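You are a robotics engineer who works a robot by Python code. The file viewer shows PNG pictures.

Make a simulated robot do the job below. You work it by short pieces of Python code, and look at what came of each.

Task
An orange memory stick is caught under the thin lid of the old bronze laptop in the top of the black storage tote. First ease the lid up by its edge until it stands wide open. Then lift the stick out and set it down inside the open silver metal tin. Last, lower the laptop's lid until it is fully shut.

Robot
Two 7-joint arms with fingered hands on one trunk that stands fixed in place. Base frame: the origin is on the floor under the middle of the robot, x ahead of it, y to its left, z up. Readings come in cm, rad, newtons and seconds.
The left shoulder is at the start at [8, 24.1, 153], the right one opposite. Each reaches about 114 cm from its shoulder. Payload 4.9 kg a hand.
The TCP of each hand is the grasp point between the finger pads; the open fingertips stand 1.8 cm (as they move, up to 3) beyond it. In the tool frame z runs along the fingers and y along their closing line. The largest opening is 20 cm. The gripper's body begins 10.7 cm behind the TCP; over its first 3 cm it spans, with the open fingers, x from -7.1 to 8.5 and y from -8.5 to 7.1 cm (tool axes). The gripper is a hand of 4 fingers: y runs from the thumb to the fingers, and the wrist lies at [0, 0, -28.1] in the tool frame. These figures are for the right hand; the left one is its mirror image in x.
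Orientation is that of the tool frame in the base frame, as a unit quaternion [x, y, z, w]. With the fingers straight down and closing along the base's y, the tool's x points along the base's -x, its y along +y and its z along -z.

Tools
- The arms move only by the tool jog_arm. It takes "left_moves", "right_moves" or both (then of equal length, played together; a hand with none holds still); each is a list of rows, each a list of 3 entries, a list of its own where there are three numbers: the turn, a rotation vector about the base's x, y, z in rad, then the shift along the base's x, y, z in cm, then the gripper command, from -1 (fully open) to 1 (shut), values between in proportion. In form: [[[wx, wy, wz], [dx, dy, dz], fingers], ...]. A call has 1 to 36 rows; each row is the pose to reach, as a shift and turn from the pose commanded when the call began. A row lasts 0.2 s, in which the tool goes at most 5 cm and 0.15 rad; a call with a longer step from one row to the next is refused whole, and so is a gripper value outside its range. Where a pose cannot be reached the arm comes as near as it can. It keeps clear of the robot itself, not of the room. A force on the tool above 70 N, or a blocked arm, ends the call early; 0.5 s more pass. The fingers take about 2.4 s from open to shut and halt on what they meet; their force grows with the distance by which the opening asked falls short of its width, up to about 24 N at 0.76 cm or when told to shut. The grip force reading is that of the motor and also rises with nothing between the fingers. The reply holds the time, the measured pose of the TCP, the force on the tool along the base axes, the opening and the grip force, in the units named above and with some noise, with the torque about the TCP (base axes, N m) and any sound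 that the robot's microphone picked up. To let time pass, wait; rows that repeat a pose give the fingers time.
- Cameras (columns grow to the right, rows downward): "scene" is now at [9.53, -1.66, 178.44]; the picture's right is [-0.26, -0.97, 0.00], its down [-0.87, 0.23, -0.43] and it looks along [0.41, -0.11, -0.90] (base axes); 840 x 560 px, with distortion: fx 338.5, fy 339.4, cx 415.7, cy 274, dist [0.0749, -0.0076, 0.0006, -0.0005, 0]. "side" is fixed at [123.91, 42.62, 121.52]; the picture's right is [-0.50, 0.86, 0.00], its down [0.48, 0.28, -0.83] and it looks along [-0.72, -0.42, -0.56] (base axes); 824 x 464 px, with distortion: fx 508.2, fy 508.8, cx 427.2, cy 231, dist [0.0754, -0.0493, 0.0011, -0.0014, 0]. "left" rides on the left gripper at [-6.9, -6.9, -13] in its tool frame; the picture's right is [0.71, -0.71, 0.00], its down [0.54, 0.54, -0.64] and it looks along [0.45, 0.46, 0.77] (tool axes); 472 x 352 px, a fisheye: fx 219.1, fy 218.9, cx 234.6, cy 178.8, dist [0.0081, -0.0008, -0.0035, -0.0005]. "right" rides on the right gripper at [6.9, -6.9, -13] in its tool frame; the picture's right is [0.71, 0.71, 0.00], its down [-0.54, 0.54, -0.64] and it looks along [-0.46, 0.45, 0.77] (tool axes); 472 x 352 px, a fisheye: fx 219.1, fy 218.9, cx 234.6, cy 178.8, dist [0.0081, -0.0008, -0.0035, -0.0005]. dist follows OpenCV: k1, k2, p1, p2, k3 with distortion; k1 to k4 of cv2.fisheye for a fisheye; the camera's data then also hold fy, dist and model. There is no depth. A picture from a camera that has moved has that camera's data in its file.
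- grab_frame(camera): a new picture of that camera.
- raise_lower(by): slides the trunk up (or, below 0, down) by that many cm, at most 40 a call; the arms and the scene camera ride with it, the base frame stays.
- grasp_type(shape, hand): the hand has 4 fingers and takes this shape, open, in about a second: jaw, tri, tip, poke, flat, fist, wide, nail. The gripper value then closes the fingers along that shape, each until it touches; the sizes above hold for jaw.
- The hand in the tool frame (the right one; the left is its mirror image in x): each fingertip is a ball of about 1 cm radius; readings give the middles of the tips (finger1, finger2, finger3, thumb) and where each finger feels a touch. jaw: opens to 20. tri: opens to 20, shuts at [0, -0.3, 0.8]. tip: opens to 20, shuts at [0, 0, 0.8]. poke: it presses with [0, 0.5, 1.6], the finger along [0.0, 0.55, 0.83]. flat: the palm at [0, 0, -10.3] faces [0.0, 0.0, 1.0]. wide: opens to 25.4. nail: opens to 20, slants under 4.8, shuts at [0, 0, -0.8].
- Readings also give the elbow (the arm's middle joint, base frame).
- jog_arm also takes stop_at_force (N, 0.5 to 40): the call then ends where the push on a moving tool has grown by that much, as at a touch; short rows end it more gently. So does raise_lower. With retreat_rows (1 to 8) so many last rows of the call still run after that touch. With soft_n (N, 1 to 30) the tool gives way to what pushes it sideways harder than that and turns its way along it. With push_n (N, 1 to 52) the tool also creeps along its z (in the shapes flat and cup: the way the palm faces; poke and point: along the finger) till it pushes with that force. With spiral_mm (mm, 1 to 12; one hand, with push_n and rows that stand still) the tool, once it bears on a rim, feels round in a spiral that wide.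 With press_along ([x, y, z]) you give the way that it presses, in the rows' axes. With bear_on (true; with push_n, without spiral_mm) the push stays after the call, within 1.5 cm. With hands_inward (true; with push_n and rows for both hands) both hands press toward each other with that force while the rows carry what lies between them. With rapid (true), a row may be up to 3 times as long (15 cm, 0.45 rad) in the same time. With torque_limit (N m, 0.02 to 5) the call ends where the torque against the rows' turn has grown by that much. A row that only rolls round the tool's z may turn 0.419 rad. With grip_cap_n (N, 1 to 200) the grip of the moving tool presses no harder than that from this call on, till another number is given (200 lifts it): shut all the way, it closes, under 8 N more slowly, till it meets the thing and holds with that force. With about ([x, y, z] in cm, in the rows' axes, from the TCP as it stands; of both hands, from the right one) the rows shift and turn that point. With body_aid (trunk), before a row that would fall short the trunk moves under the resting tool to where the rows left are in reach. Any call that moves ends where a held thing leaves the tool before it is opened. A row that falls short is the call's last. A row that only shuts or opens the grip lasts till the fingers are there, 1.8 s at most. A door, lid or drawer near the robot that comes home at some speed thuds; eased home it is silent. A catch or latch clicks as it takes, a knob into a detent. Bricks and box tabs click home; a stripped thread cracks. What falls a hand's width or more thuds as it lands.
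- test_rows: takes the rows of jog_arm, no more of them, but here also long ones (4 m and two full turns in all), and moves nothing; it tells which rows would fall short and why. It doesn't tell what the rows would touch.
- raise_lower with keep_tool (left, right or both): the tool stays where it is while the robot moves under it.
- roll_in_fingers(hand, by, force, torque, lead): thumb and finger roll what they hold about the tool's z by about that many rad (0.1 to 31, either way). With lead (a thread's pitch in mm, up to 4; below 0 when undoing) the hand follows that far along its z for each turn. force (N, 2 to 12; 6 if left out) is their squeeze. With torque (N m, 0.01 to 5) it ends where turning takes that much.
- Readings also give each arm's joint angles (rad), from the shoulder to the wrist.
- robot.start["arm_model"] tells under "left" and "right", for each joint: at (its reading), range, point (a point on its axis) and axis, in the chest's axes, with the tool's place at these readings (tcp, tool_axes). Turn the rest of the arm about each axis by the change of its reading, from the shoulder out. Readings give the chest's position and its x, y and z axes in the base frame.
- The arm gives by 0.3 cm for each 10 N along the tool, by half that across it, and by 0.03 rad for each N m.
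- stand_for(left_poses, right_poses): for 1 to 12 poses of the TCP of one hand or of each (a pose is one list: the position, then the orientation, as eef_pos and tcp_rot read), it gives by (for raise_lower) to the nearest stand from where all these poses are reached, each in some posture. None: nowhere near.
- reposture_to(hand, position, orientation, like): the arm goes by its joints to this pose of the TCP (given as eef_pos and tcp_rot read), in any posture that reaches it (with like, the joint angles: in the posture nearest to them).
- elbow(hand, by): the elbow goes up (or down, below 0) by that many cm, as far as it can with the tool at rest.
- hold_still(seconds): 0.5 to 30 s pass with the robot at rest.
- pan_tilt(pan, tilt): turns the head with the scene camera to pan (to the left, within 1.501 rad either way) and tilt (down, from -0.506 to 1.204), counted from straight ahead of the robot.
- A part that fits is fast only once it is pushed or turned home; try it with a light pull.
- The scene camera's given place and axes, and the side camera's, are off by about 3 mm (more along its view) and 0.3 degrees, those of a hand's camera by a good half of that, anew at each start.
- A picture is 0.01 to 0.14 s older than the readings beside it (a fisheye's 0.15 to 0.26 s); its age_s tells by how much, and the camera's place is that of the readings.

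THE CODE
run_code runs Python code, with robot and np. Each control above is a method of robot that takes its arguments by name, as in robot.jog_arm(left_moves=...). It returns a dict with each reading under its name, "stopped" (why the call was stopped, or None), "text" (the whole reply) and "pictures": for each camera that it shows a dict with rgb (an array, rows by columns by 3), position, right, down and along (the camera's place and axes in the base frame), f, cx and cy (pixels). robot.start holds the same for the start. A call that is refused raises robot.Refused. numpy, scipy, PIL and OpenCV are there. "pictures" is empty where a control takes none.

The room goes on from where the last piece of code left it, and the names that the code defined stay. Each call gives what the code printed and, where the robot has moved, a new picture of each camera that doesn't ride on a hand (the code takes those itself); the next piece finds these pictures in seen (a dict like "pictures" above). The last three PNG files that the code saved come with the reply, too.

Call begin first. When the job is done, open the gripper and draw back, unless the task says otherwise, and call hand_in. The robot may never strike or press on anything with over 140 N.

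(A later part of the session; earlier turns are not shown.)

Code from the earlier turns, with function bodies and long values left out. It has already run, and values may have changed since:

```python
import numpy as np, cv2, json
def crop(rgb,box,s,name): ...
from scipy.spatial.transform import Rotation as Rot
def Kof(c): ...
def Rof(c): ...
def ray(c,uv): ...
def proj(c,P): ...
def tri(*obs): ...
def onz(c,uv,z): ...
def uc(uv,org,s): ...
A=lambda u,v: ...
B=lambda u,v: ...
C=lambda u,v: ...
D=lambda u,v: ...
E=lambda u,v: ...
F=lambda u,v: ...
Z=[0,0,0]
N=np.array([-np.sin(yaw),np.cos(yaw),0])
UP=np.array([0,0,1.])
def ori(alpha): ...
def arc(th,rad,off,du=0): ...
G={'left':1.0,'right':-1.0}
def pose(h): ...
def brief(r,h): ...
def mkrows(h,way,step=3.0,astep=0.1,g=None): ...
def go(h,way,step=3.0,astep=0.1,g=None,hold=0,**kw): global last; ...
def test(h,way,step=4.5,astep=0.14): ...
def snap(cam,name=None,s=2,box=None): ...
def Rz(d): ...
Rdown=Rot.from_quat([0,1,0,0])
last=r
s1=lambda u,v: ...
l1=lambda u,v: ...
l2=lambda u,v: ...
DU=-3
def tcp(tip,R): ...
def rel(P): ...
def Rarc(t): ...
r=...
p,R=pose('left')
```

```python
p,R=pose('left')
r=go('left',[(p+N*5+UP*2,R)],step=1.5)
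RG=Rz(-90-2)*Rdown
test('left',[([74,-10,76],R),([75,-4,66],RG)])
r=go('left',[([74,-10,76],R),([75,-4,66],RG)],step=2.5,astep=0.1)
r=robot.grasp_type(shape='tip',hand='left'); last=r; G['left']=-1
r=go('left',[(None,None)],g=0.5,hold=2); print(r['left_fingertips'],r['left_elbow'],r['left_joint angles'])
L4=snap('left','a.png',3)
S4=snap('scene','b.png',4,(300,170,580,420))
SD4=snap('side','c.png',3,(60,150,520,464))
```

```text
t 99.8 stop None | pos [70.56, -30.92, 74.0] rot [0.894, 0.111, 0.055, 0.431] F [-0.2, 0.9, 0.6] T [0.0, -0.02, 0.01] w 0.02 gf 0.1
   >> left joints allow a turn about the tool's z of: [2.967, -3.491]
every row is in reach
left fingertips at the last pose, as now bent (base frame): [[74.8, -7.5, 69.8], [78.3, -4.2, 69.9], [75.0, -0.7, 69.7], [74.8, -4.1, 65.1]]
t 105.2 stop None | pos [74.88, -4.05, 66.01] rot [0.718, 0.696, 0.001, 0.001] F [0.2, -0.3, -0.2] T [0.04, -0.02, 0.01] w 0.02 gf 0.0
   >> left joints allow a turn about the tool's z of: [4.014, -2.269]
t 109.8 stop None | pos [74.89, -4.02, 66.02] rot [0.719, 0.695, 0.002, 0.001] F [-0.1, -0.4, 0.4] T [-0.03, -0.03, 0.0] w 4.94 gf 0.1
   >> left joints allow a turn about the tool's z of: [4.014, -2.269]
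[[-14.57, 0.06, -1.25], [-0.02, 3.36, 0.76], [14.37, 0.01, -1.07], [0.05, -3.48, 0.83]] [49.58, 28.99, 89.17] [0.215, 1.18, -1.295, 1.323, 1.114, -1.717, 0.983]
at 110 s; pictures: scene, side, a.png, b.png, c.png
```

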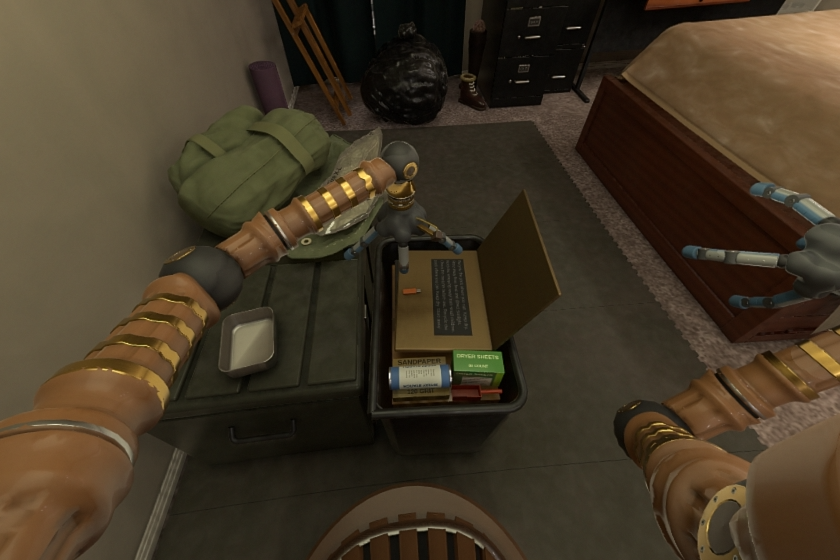

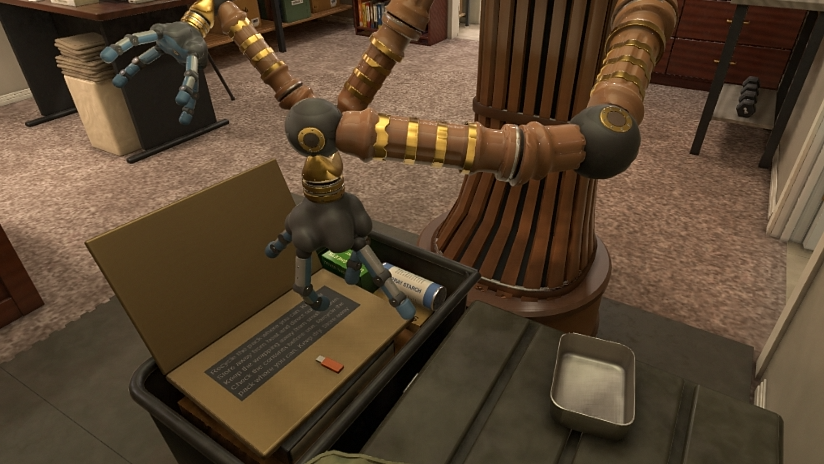

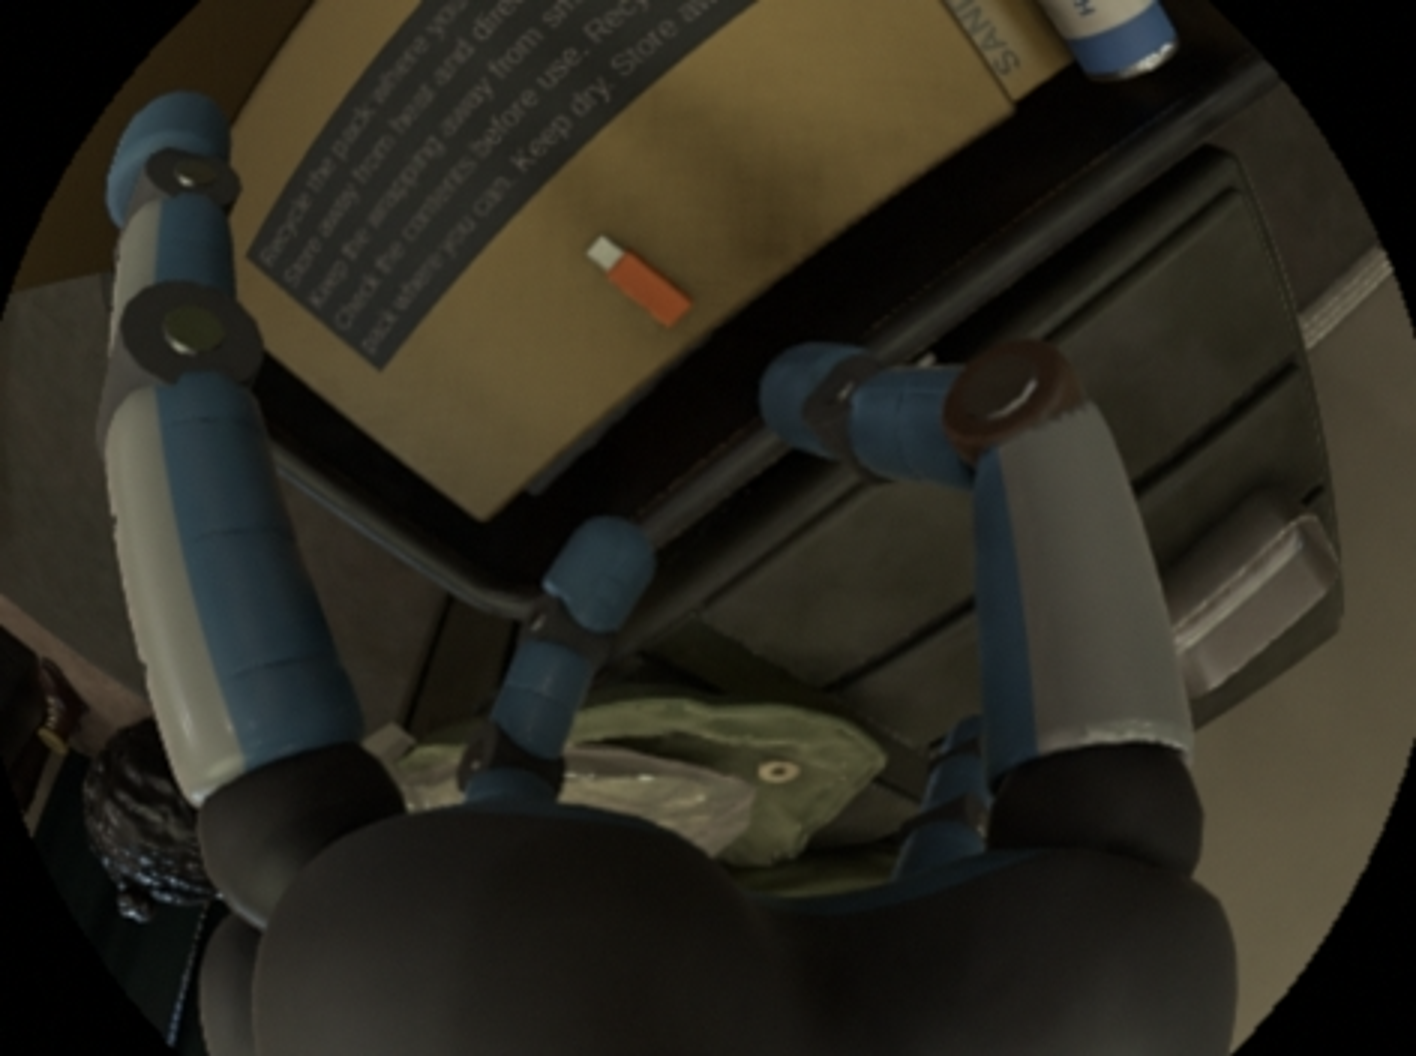

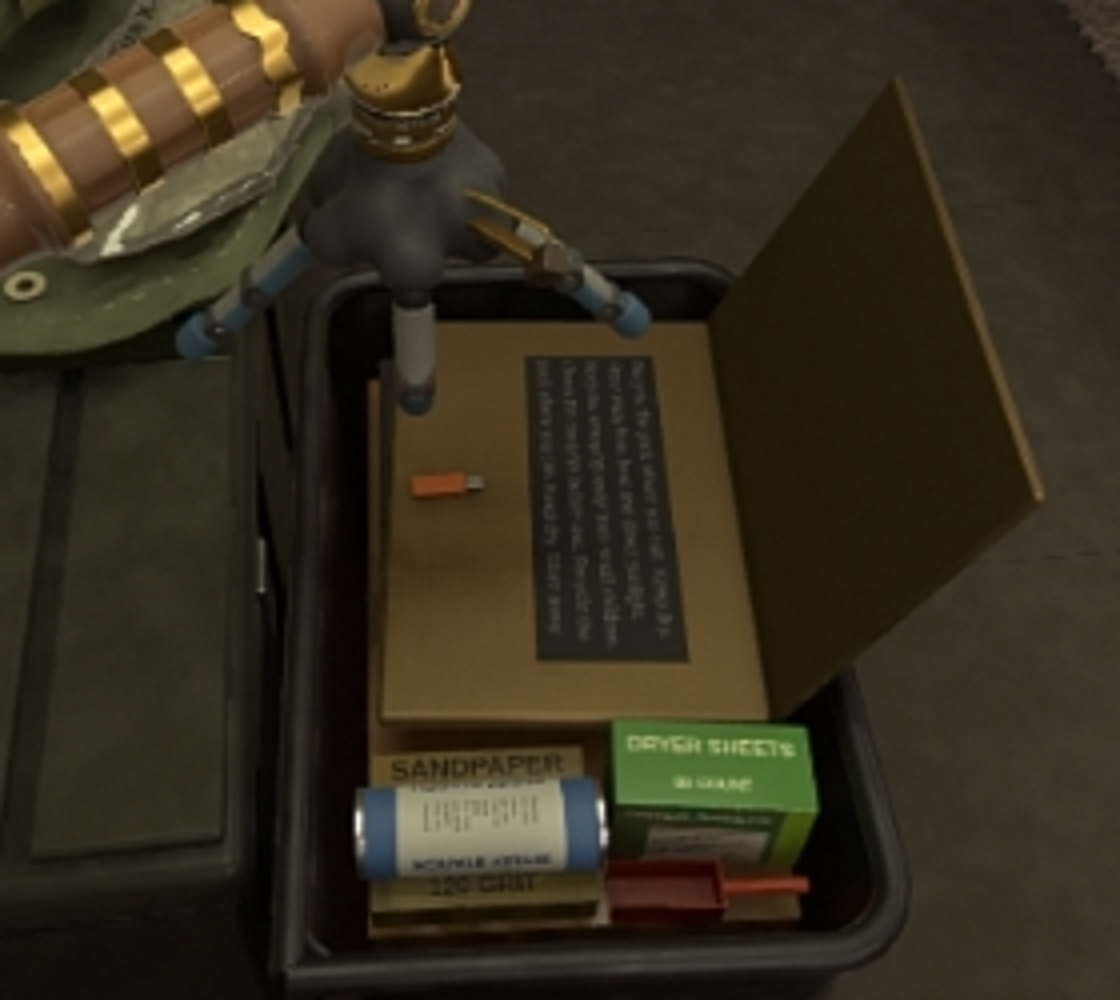

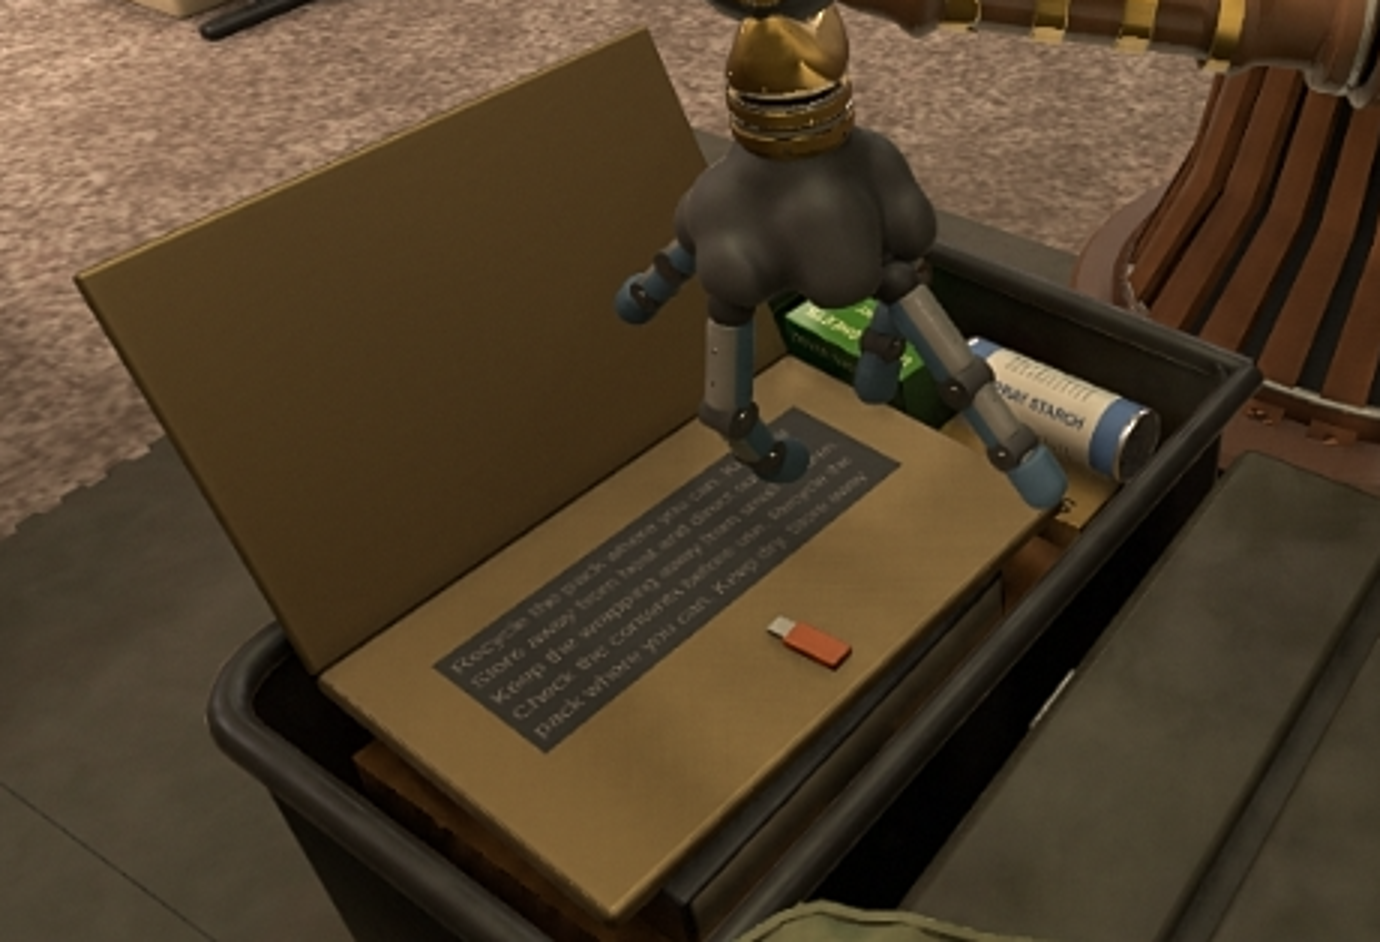

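```python
l4=lambda u,v:(L4,uc((u,v),(0,0),3))
s4=lambda u,v:(S4,uc((u,v),(300,170),4))
d4=lambda u,v:(SD4,uc((u,v),(60,150),3))
def show(n,*o):
    p,e=tri(*o); print(n,p,e,'rel',rel(p)); return p
show('lid far top',s4(897,78),d4(76,278)); show('lid near top',s4(1040,497),d4(643,28))
show('label far front',l4(381,371),s4(526,356),d4(545,753)); show('label far back',l4(246,257),s4(652,356),d4(433,668))
show('stick end near',l4(692,303),s4(413,496),d4(851,648)); show('stick end far',l4(671,327),s4(412,476),d4(834,666))
show('plug near',l4(602,235),s4(484,489),d4(781,616)); show('plug far',l4(587,252),s4(483,476),d4(767,629))
show('trunk panel corner',l4(1237,190),s4(224,838))
show('trunk corner',l4(1218,148),s4(244,875),d4(1243,452))
show('latch near',l4(932,356),s4(262,592),d4(1072,670))
show('groove near',l4(1295,365),s4(20,858))
def orange(c,box=None):
    im=c['rgb'].astype(float); R_,G_,B_=im[...,0],im[...,1],im[...,2]
    m=((R_>1.6*G_)&(R_>2.2*B_)&(R_>110)).astype(np.uint8)
    if box: 
        mm=np.zeros_like(m); mm[box[1]:box[3],box[0]:box[2]]=1; m*=mm
    n,lab,st,ce=cv2.connectedComponentsWithStats(m); i=1+np.argmax(st[1:,4]); ys,xs=np.nonzero(lab==i)
    return np.stack([xs,ys],1).astype(float)
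o=[]
for c,b in [(L4,None),(S4,(395,280,430,305)),(SD4,(310,345,355,380))]:
    px=orange(c,b); P=np.array([onz(c,q,48.0) for q in px]); m=P.mean(0); w,v=np.linalg.eigh(np.cov(P[:,:2].T)); o.append((c,px.mean(0)))
    print(len(px),m,np.sqrt(12*w),np.degrees(np.arctan2(v[1,1],v[0,1]))%180)
print(tri(*o))
```

```text
lid far top [ 92.075 -40.699  72.706] [0.29, 0.29] rel [ 19.173 -10.452  25.206  27.287 112.523]
lid near top [ 53.843 -36.723  72.649] [0.24, 0.24] rel [-19.265 -10.494  25.149  27.25  112.649]
label far front [ 90.48  -14.118  47.766] [0.2, 0.28, 0.27] rel [14.808 15.817  0.266 15.819  0.963]
label far back [ 89.404 -24.755  47.778] [0.11, 0.3, 0.32] rel [14.849  5.125  0.278  5.132  3.103]
stick end near [76.198 -3.413 48.186] [0.29, 0.16, 0.3] rel [-0.515 24.97   0.686 24.979  1.574]
stick end far [77.887 -3.39  48.389] [0.26, 0.27, 0.34] rel [ 1.163 25.169  0.889 25.185  2.023]
plug near [76.347 -8.915 48.211] [0.27, 0.14, 0.38] rel [ 0.209 19.514  0.711 19.527  2.088]
plug far [77.552 -8.956 48.23 ] [0.22, 0.2, 0.35] rel [ 1.411 19.599  0.73  19.612  2.134]
trunk panel corner [49.514 10.528 49.185] [0.12, 0.12] rel [-28.51   36.046   1.685  36.085   2.677]
trunk corner [47.732  9.444 47.28 ] [0.63, 0.18, 0.6] rel [-30.169  34.781  -0.22   34.782  -0.362]
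latch near [69.638  8.492 46.369] [0.33, 0.21, 0.28] rel [-8.283 36.124 -1.131 36.141 -1.793]
groove near [49.766 23.379 49.487] [0.25, 0.25] rel [-29.603  48.852   1.987  48.892   2.33 ]
263 [77.183 -5.698 48.   ] [1.528 3.93 ] 90.21032413263696
45 [77.547 -5.593 48.   ] [1.509 3.667] 88.21552389570223
156 [76.664 -5.343 48.   ] [1.736 3.9  ] 90.72339725029413
(array([77.032, -5.496, 48.355]), [0.27, 0.2, 0.4])
at 110 s; pictures: none, as the robot has not moved
```

```python
RG=Rz(-90)*Rdown
r=go('left',[([77.05,-5.8,58],RG)],step=2,g=0.6)
L5=snap('left')
r=go('left',[([77.05,-5.8,52.0],RG)],step=1,stop_at_force=3,hold=2)
print(r['left_fingertips'])
L6=snap('left','a.png',3)
o=[]
for c in [L4,L5,L6]:
    px=orange(c); P=np.array([onz(c,q,48.1) for q in px]); m=P.mean(0); w,v=np.linalg.eigh(np.cov(P[:,:2].T)); o.append((c,proj(c,m)[0]))
    print(len(px),m,np.sqrt(12*w),np.degrees(np.arctan2(v[1,1],v[0,1]))%180)
print(tri(*o))
snap('scene','b.png',7,(340,230,490,340))
s=snap('side','c.png',5,(230,260,450,440))
```

```text
t 111.2 stop None | pos [76.94, -5.83, 57.93] rot [0.709, 0.705, -0.002, -0.004] F [0.7, 0.5, 0.4] T [0.0, -0.01, 0.0] w 3.92 gf 0.0
   >> left joints allow a turn about the tool's z of: [4.014, -2.269]
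t 114.5 stop None | pos [77.24, -5.67, 51.96] rot [0.706, 0.708, 0.0, 0.006] F [-0.5, 0.0, -0.3] T [0.03, 0.01, 0.0] w 3.92 gf 0.1
   >> left joints allow a turn about the tool's z of: [3.84, -2.269]
[[-14.66, 0.07, -1.43], [-0.03, 3.06, 0.83], [14.63, -0.02, -1.35], [-0.04, -2.88, 0.79]]
263 [77.152 -5.715 48.1  ] [1.523 3.917] 90.21032413263696
54 [76.72 -5.43 48.1 ] [0.399 2.02 ] 91.38879717986144
7 [76.597 -7.284 48.1  ] [0.2   0.307] 67.19447356914178
(array([77.923, -5.247, 44.737]), [0.26, 0.89, 0.93])
at 115 s; pictures: scene, side, a.png, b.png, c.png
```

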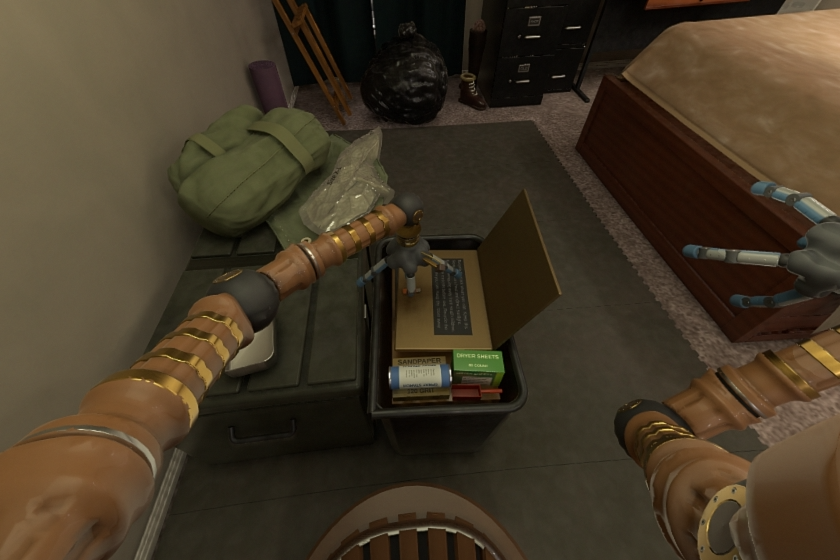

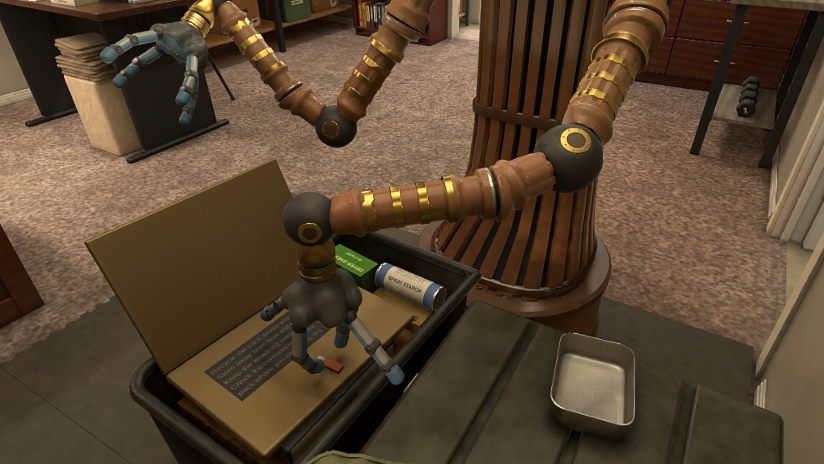

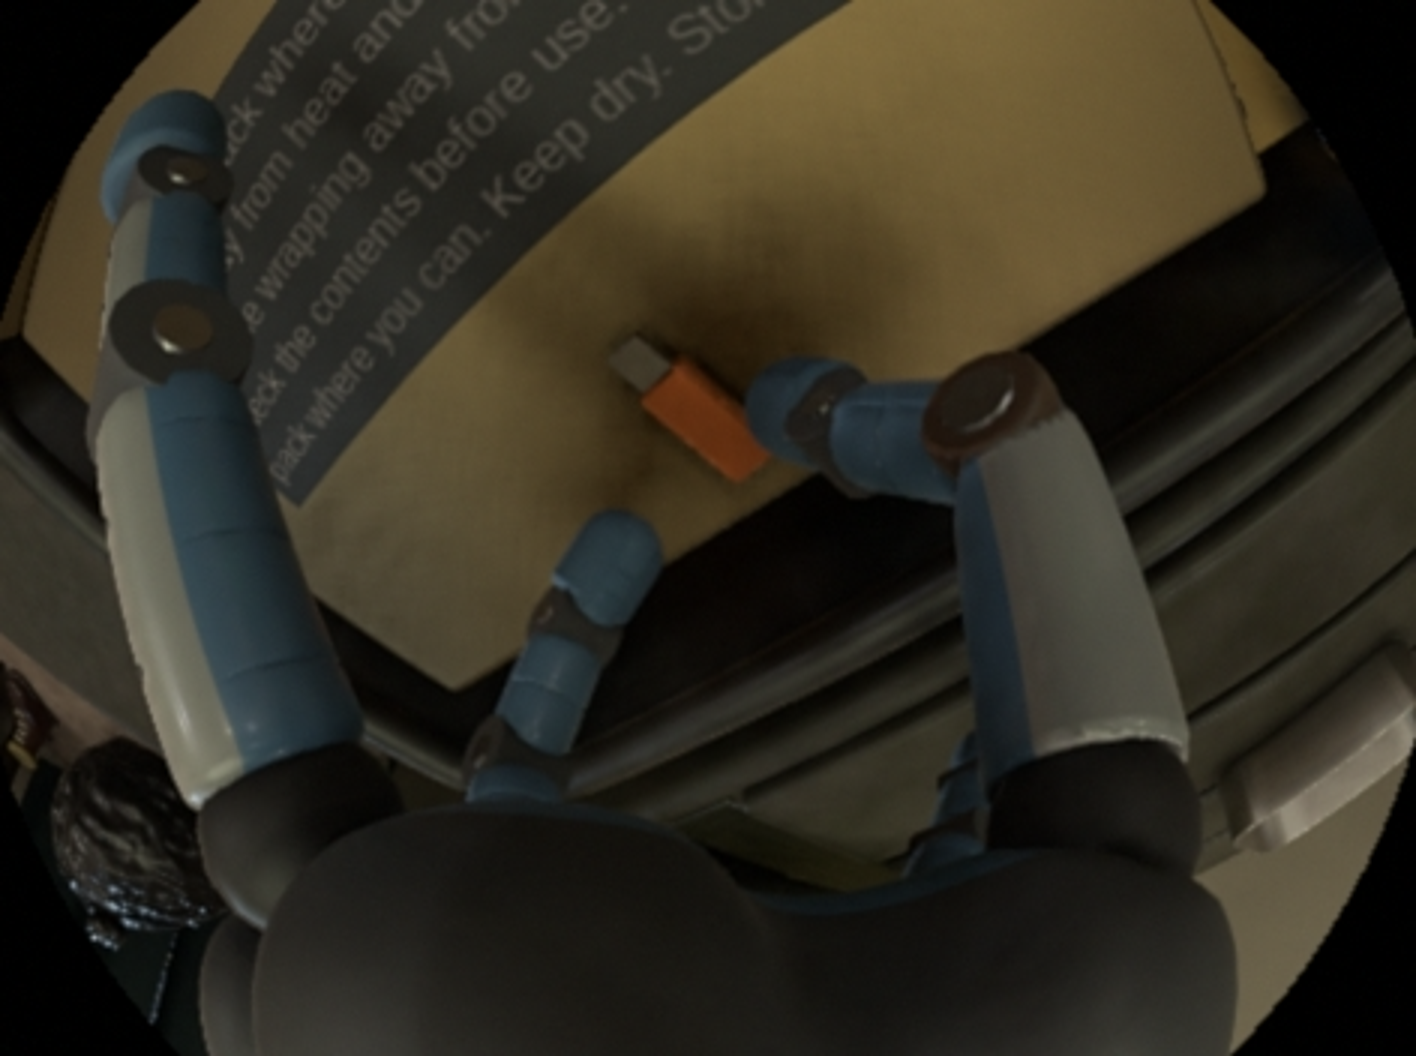

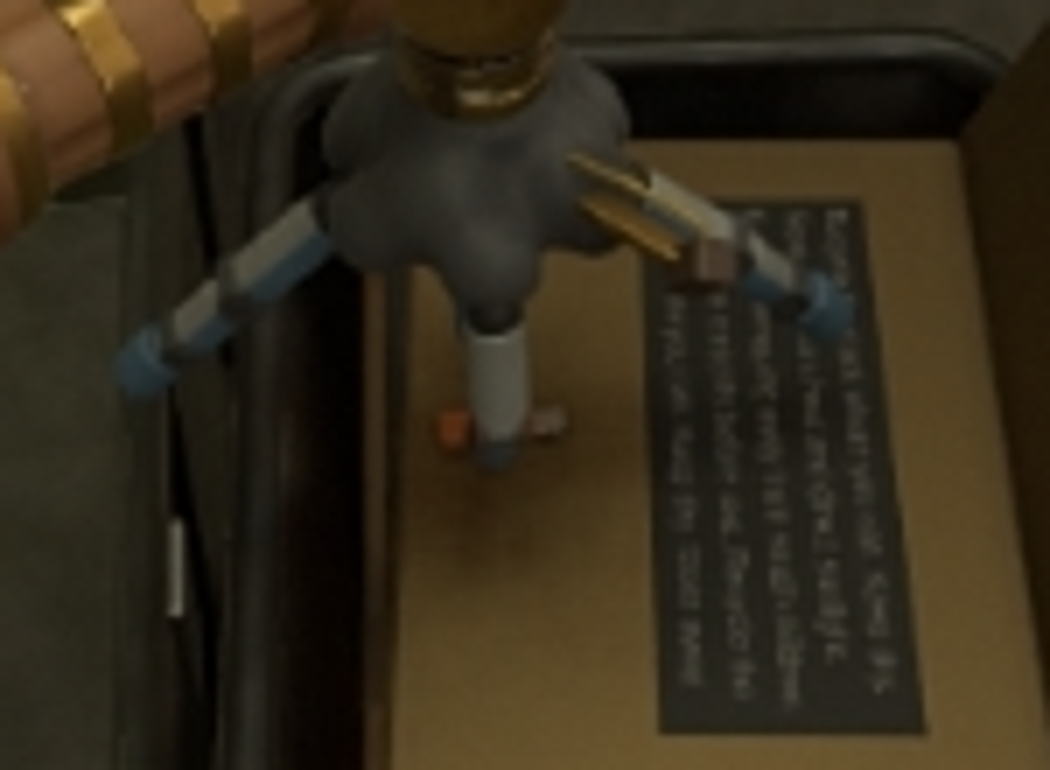

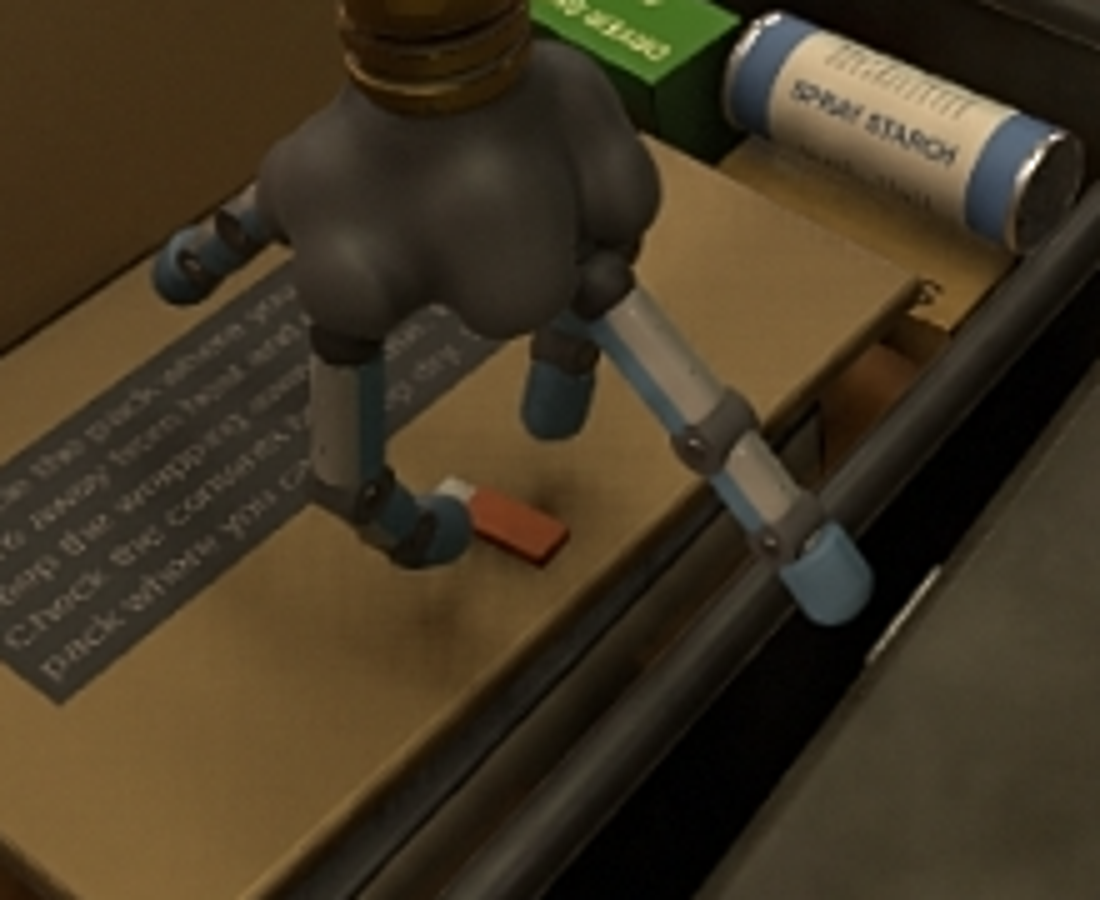

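```python
l6=lambda u,v:(L6,uc((u,v),(0,0),3))
for q in [(637,335),(610,355),(682,366),(642,403),(740,482)]: print(onz(*l6(*q),48.2))
print(tri(l6(740,482),l4(671,327),s4(412,476)))
r=go('left',[([77.05,-5.75,48.8],RG)],step=0.25,stop_at_force=2.5)
print(r['left_fingertips'])
L7=snap('left','a.png',3)
s=snap('side','c.png',5,(230,260,450,440))
```

```text
[76.424 -9.102 48.2  ]
[77.385 -9.236 48.2  ]
[76.243 -7.589 48.2  ]
[77.887 -7.585 48.2  ]
[77.794 -3.605 48.2  ]
(array([77.848, -3.599, 48.477]), [0.2, 0.1, 0.29])
t 117.5 stop stopped in row 12 (left hand): the force on the tool changed by as much as was asked; the commanded pose now lies on the row's line, as far along as the tool got | pos [77.06, -5.91, 49.41] rot [0.707, 0.707, 0.002, -0.001] F [0.1, -0.2, 0.8] T [0.07, 0.03, 0.02] w 3.92 gf 0.0
   >> left_touch: [-, -, [14.91, -0.05, -0.45], -]
   >> left joints allow a turn about the tool's z of: [3.84, -2.269]
   >> stopped in row 12 (left hand): the force on the tool changed by as much as was asked; the commanded pose now lies on the row's line, as far along as the tool got
[[-14.66, 0.07, -1.43], [-0.03, 3.06, 0.83], [14.71, -0.13, -1.42], [-0.04, -2.88, 0.79]]
at 118 s; pictures: scene, side, a.png, c.png
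```

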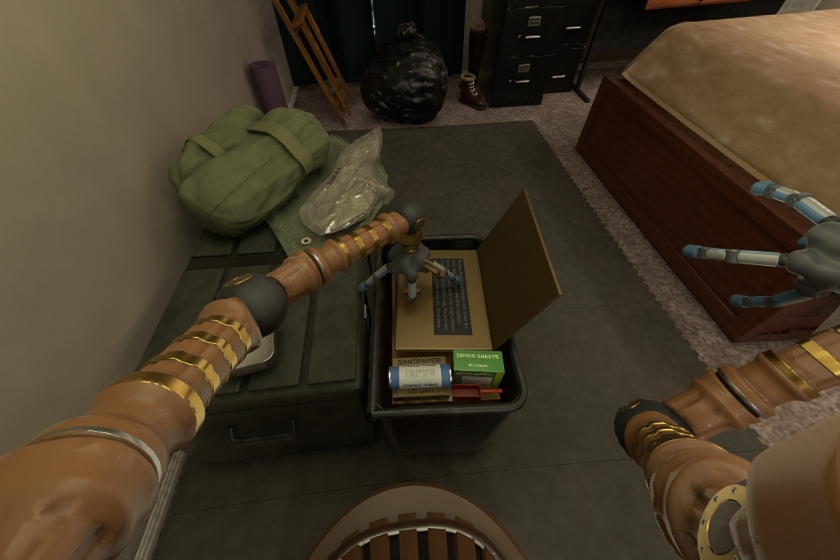

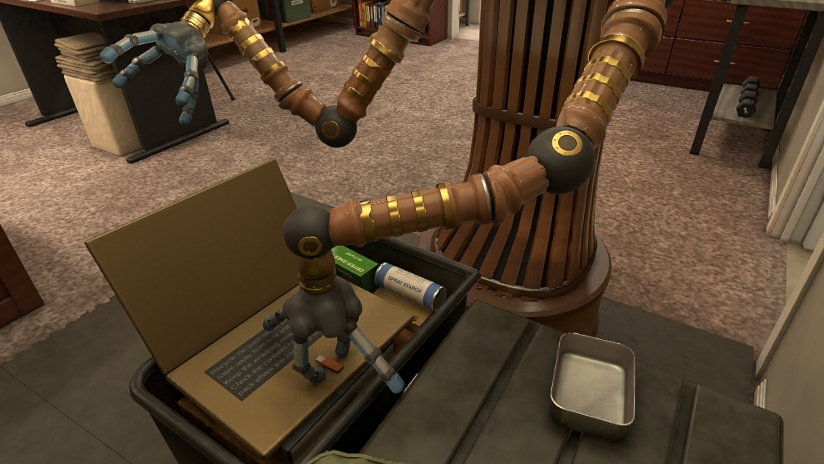

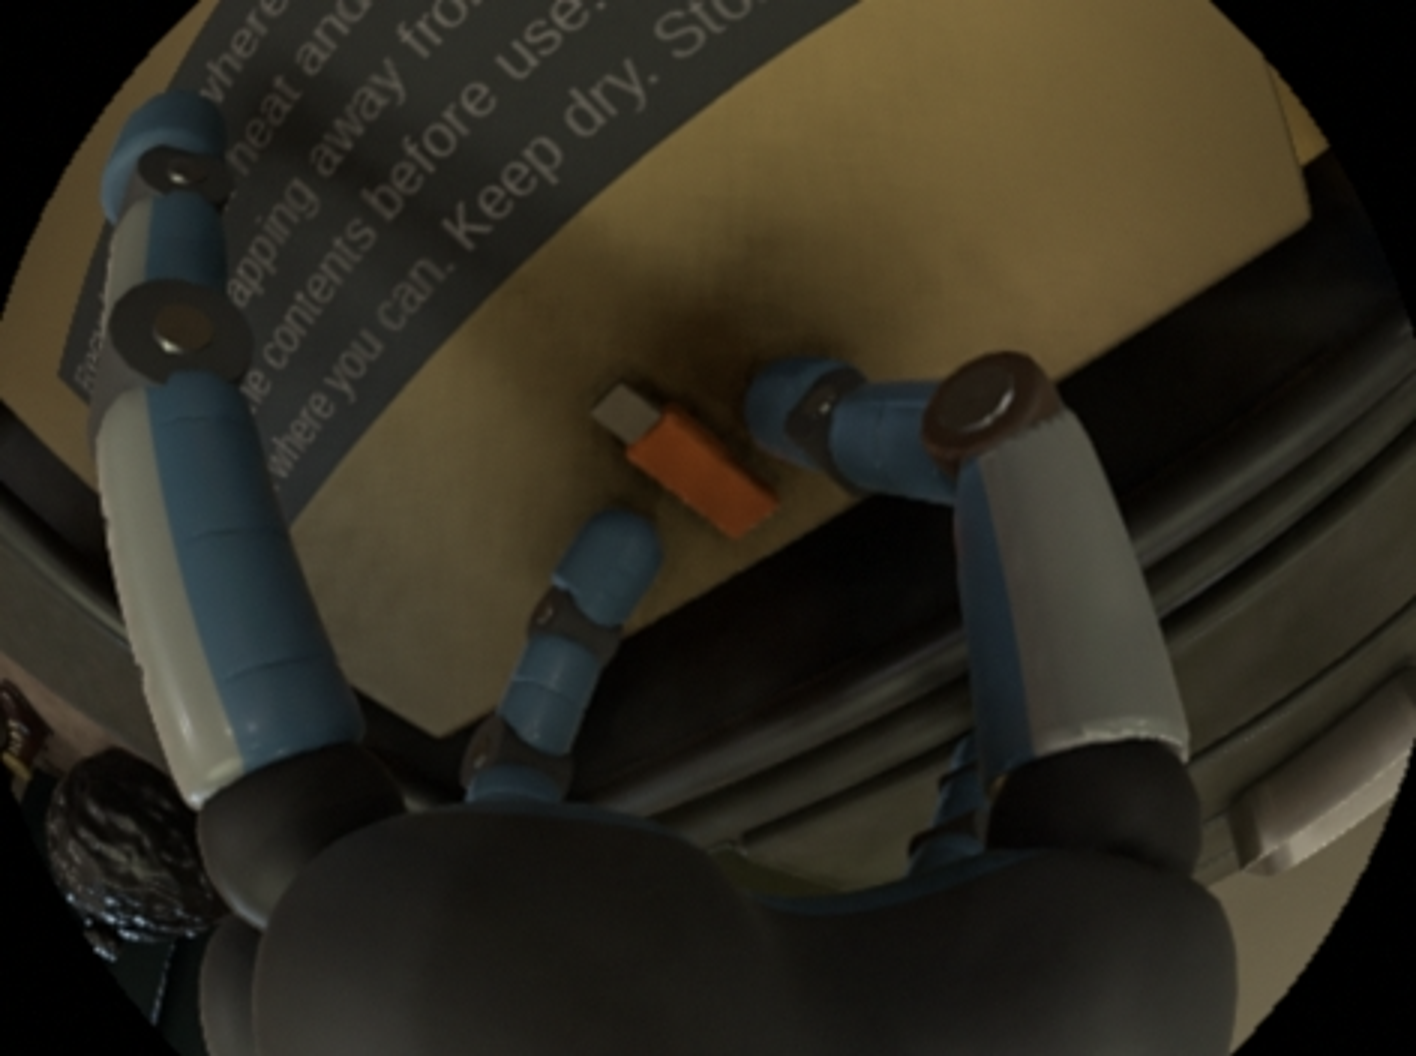

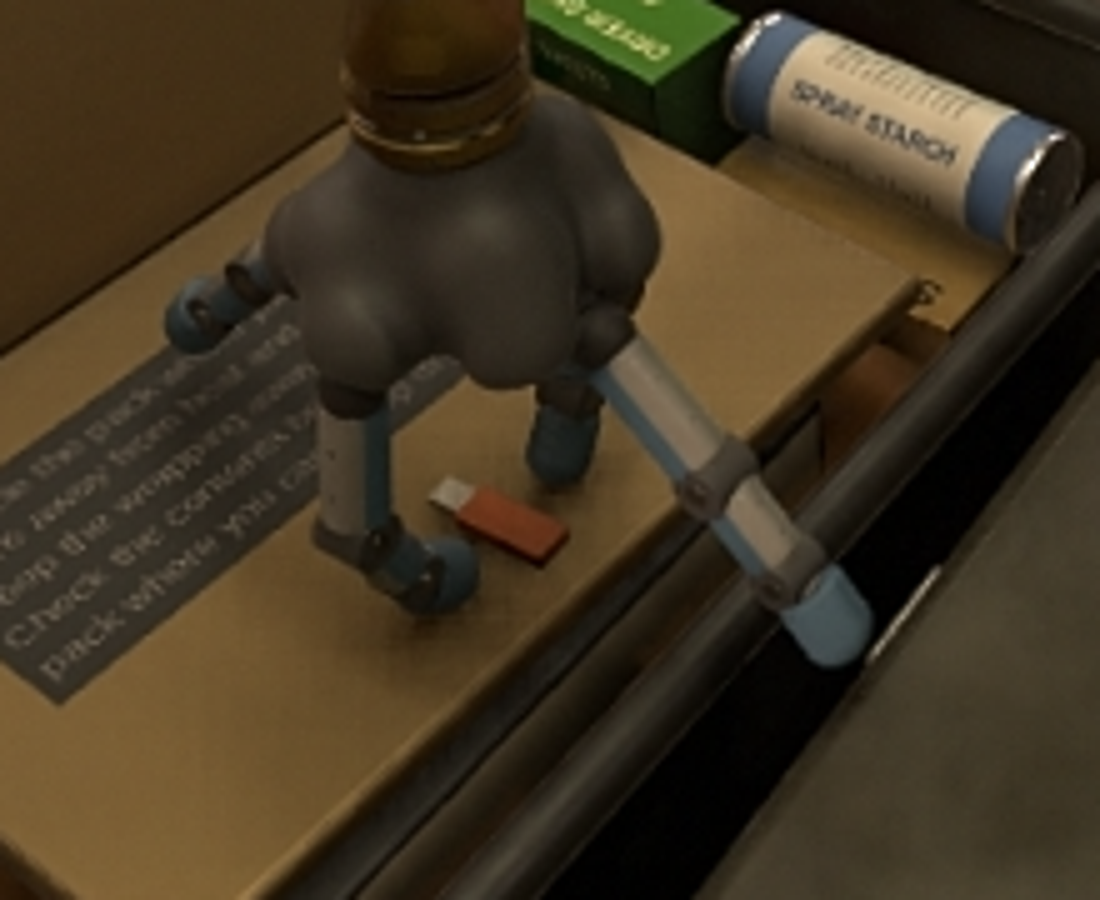

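```python
RG2=Rot.from_euler('x',3.5,degrees=True)*RG
r=go('left',[([77.05,-5.85,50.0],RG2)],step=0.3,astep=0.02,hold=1)
r=go('left',[([77.05,-5.85,48.7],RG2)],step=0.12,stop_at_force=2.5)
print(r['left_fingertips'])
L7=snap('left','a.png',3)
s=snap('side','c.png',5,(230,260,450,440))
```

```text
t 118.7 stop None | pos [76.95, -5.72, 50.05] rot [0.706, 0.708, 0.019, -0.021] F [-0.4, 0.3, 0.2] T [0.03, 0.0, -0.03] w 3.92 gf 0.0
   >> left joints allow a turn about the tool's z of: [3.84, -2.269]
t 120.7 stop stopped in row 8 (left hand): the force on the tool changed by as much as was asked; the commanded pose now lies on the row's line, as far along as the tool got | pos [77.07, -5.81, 49.41] rot [0.706, 0.708, 0.019, -0.021] F [-0.5, -0.1, 0.5] T [-0.02, -0.01, 0.01] w 3.95 gf 0.1
   >> left_touch: [-, [-0.58, 2.63, 1.9], -, -]
   >> left joints allow a turn about the tool's z of: [3.84, -2.269]
   >> stopped in row 8 (left hand): the force on the tool changed by as much as was asked; the commanded pose now lies on the row's line, as far along as the tool got
[[-14.66, 0.07, -1.43], [0.05, 2.91, 0.82], [14.58, 0.0, -1.46], [-0.01, -2.89, 0.81]]
at 121 s; pictures: scene, side, a.png, c.png
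```

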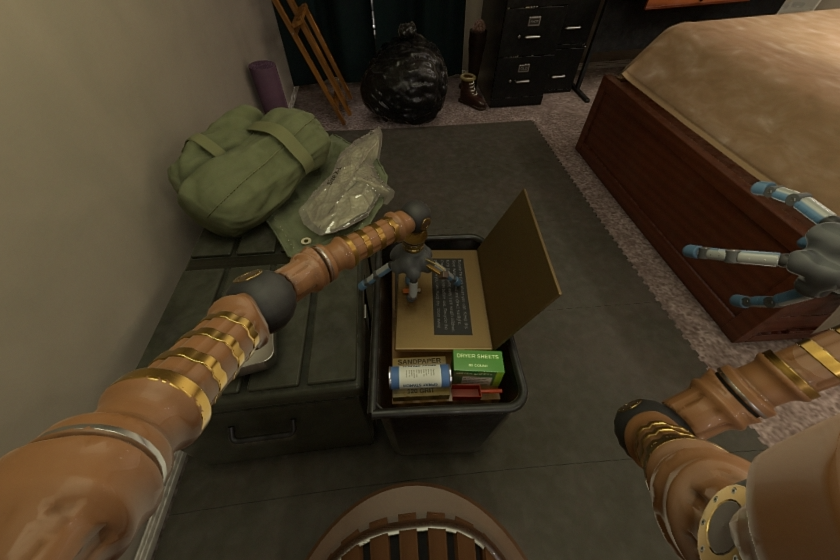

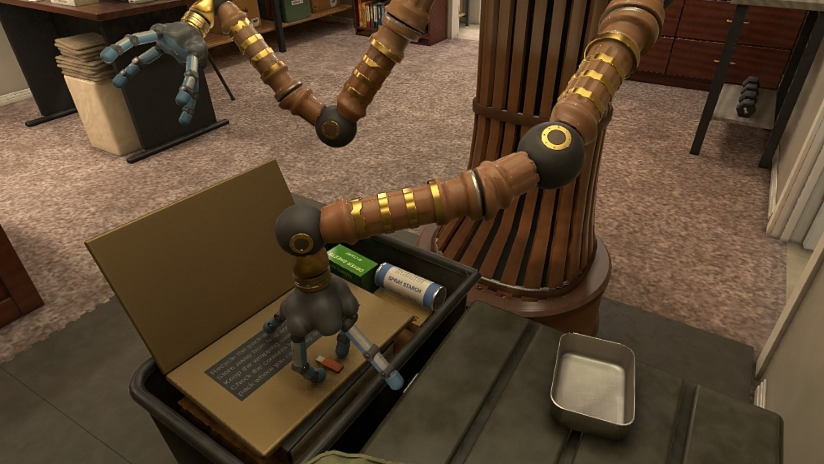

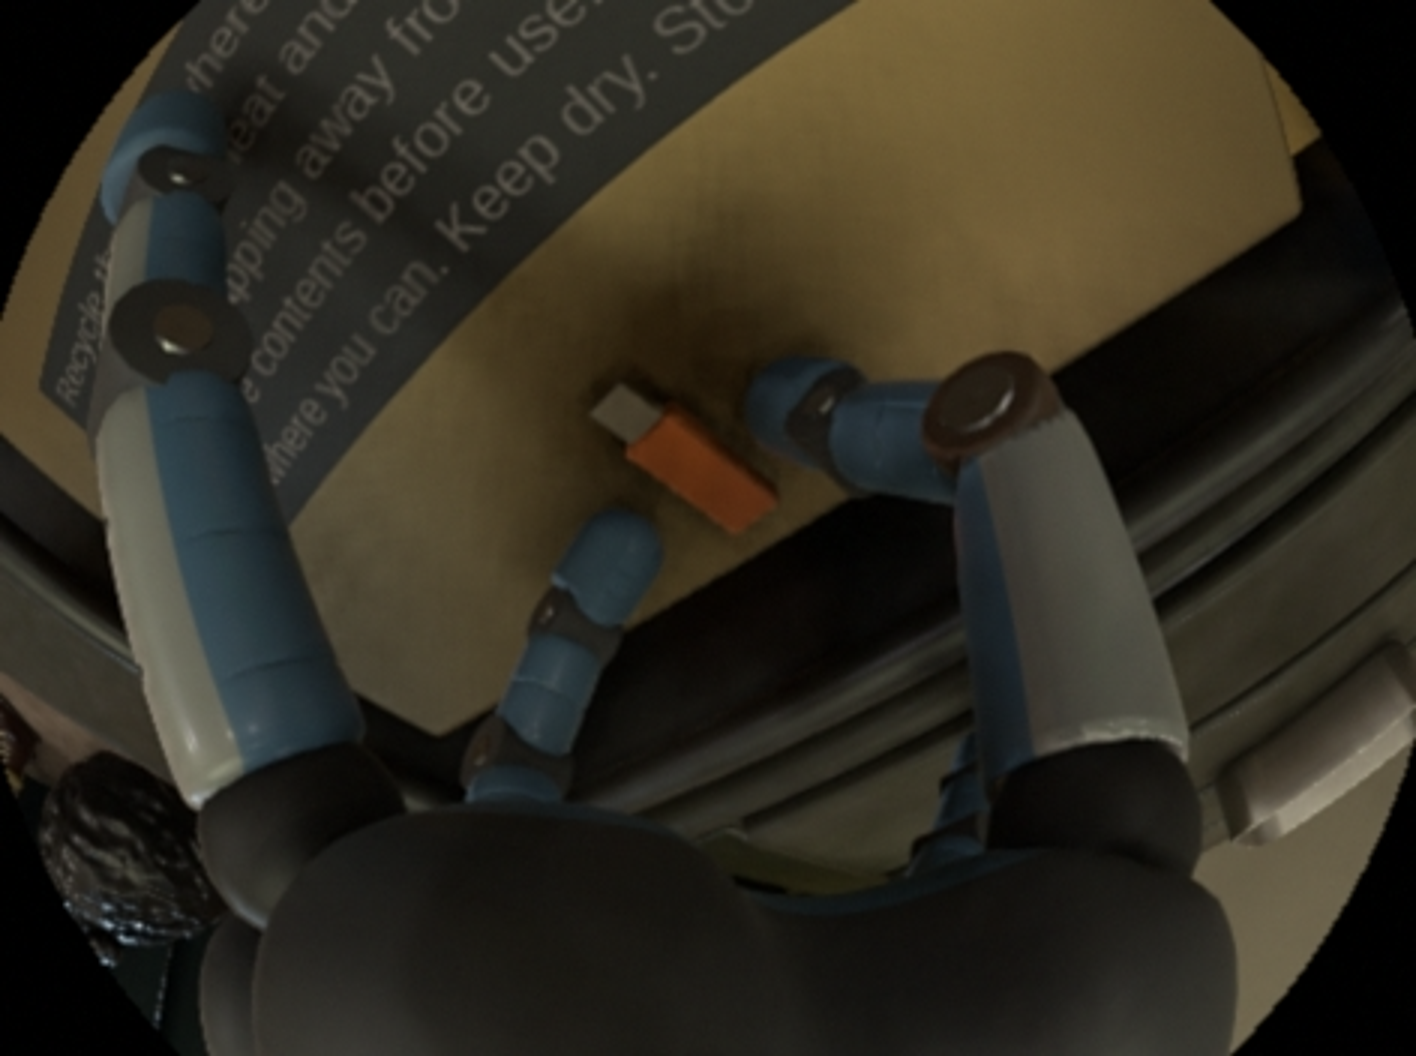

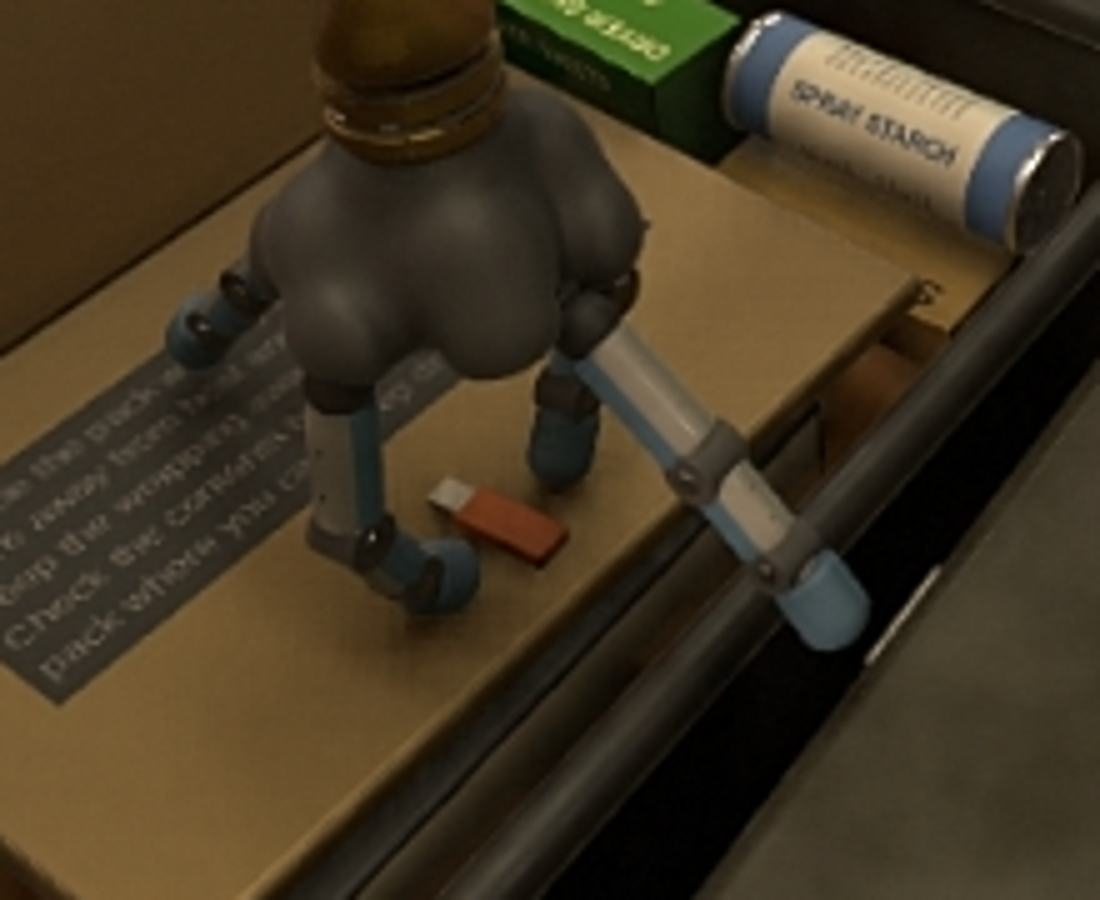

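```python
def grip(h,gs,**kw):
    global last
    r=robot.jog_arm(**{h+'_moves':[[Z,Z,float(g)] for g in gs]},**kw); last=r; G[h]=gs[-1]; brief(r,h); print(r[h+'_fingertips']); return r
r=grip('left',[0.66,0.72,0.77,0.77],grip_cap_n=7)
r=grip('left',[0.81,0.85,0.89,0.9,0.9,0.9],grip_cap_n=7)
L7=snap('left','a.png',3)
s=snap('side','c.png',5,(230,260,450,440))
```

```text
t 123.2 stop None | pos [77.07, -5.82, 49.42] rot [0.706, 0.708, 0.019, -0.021] F [-0.5, 0.8, 0.1] T [0.01, 0.02, -0.01] w 2.31 gf 0.2
   >> left joints allow a turn about the tool's z of: [3.84, -2.269]
[[-13.7, 0.03, -0.57], [-0.02, 1.45, 0.51], [13.8, 0.01, -0.68], [-0.01, -1.83, 0.59]]
t 124.8 stop None | pos [77.04, -5.85, 49.47] rot [0.706, 0.708, 0.02, -0.021] F [-0.4, 0.0, 2.2] T [-0.04, -0.01, 0.01] w 2.02 gf 4.7
   >> left_touch: [-, [-0.14, 0.81, 1.32], -, [-0.03, -1.07, 1.36]]
   >> left joints allow a turn about the tool's z of: [3.84, -2.269]
[[-12.73, 0.02, 0.08], [0.03, 1.16, 0.36], [12.74, -0.04, -0.03], [-0.02, -1.49, 0.59]]
at 125 s; pictures: scene, side, a.png, c.png
```

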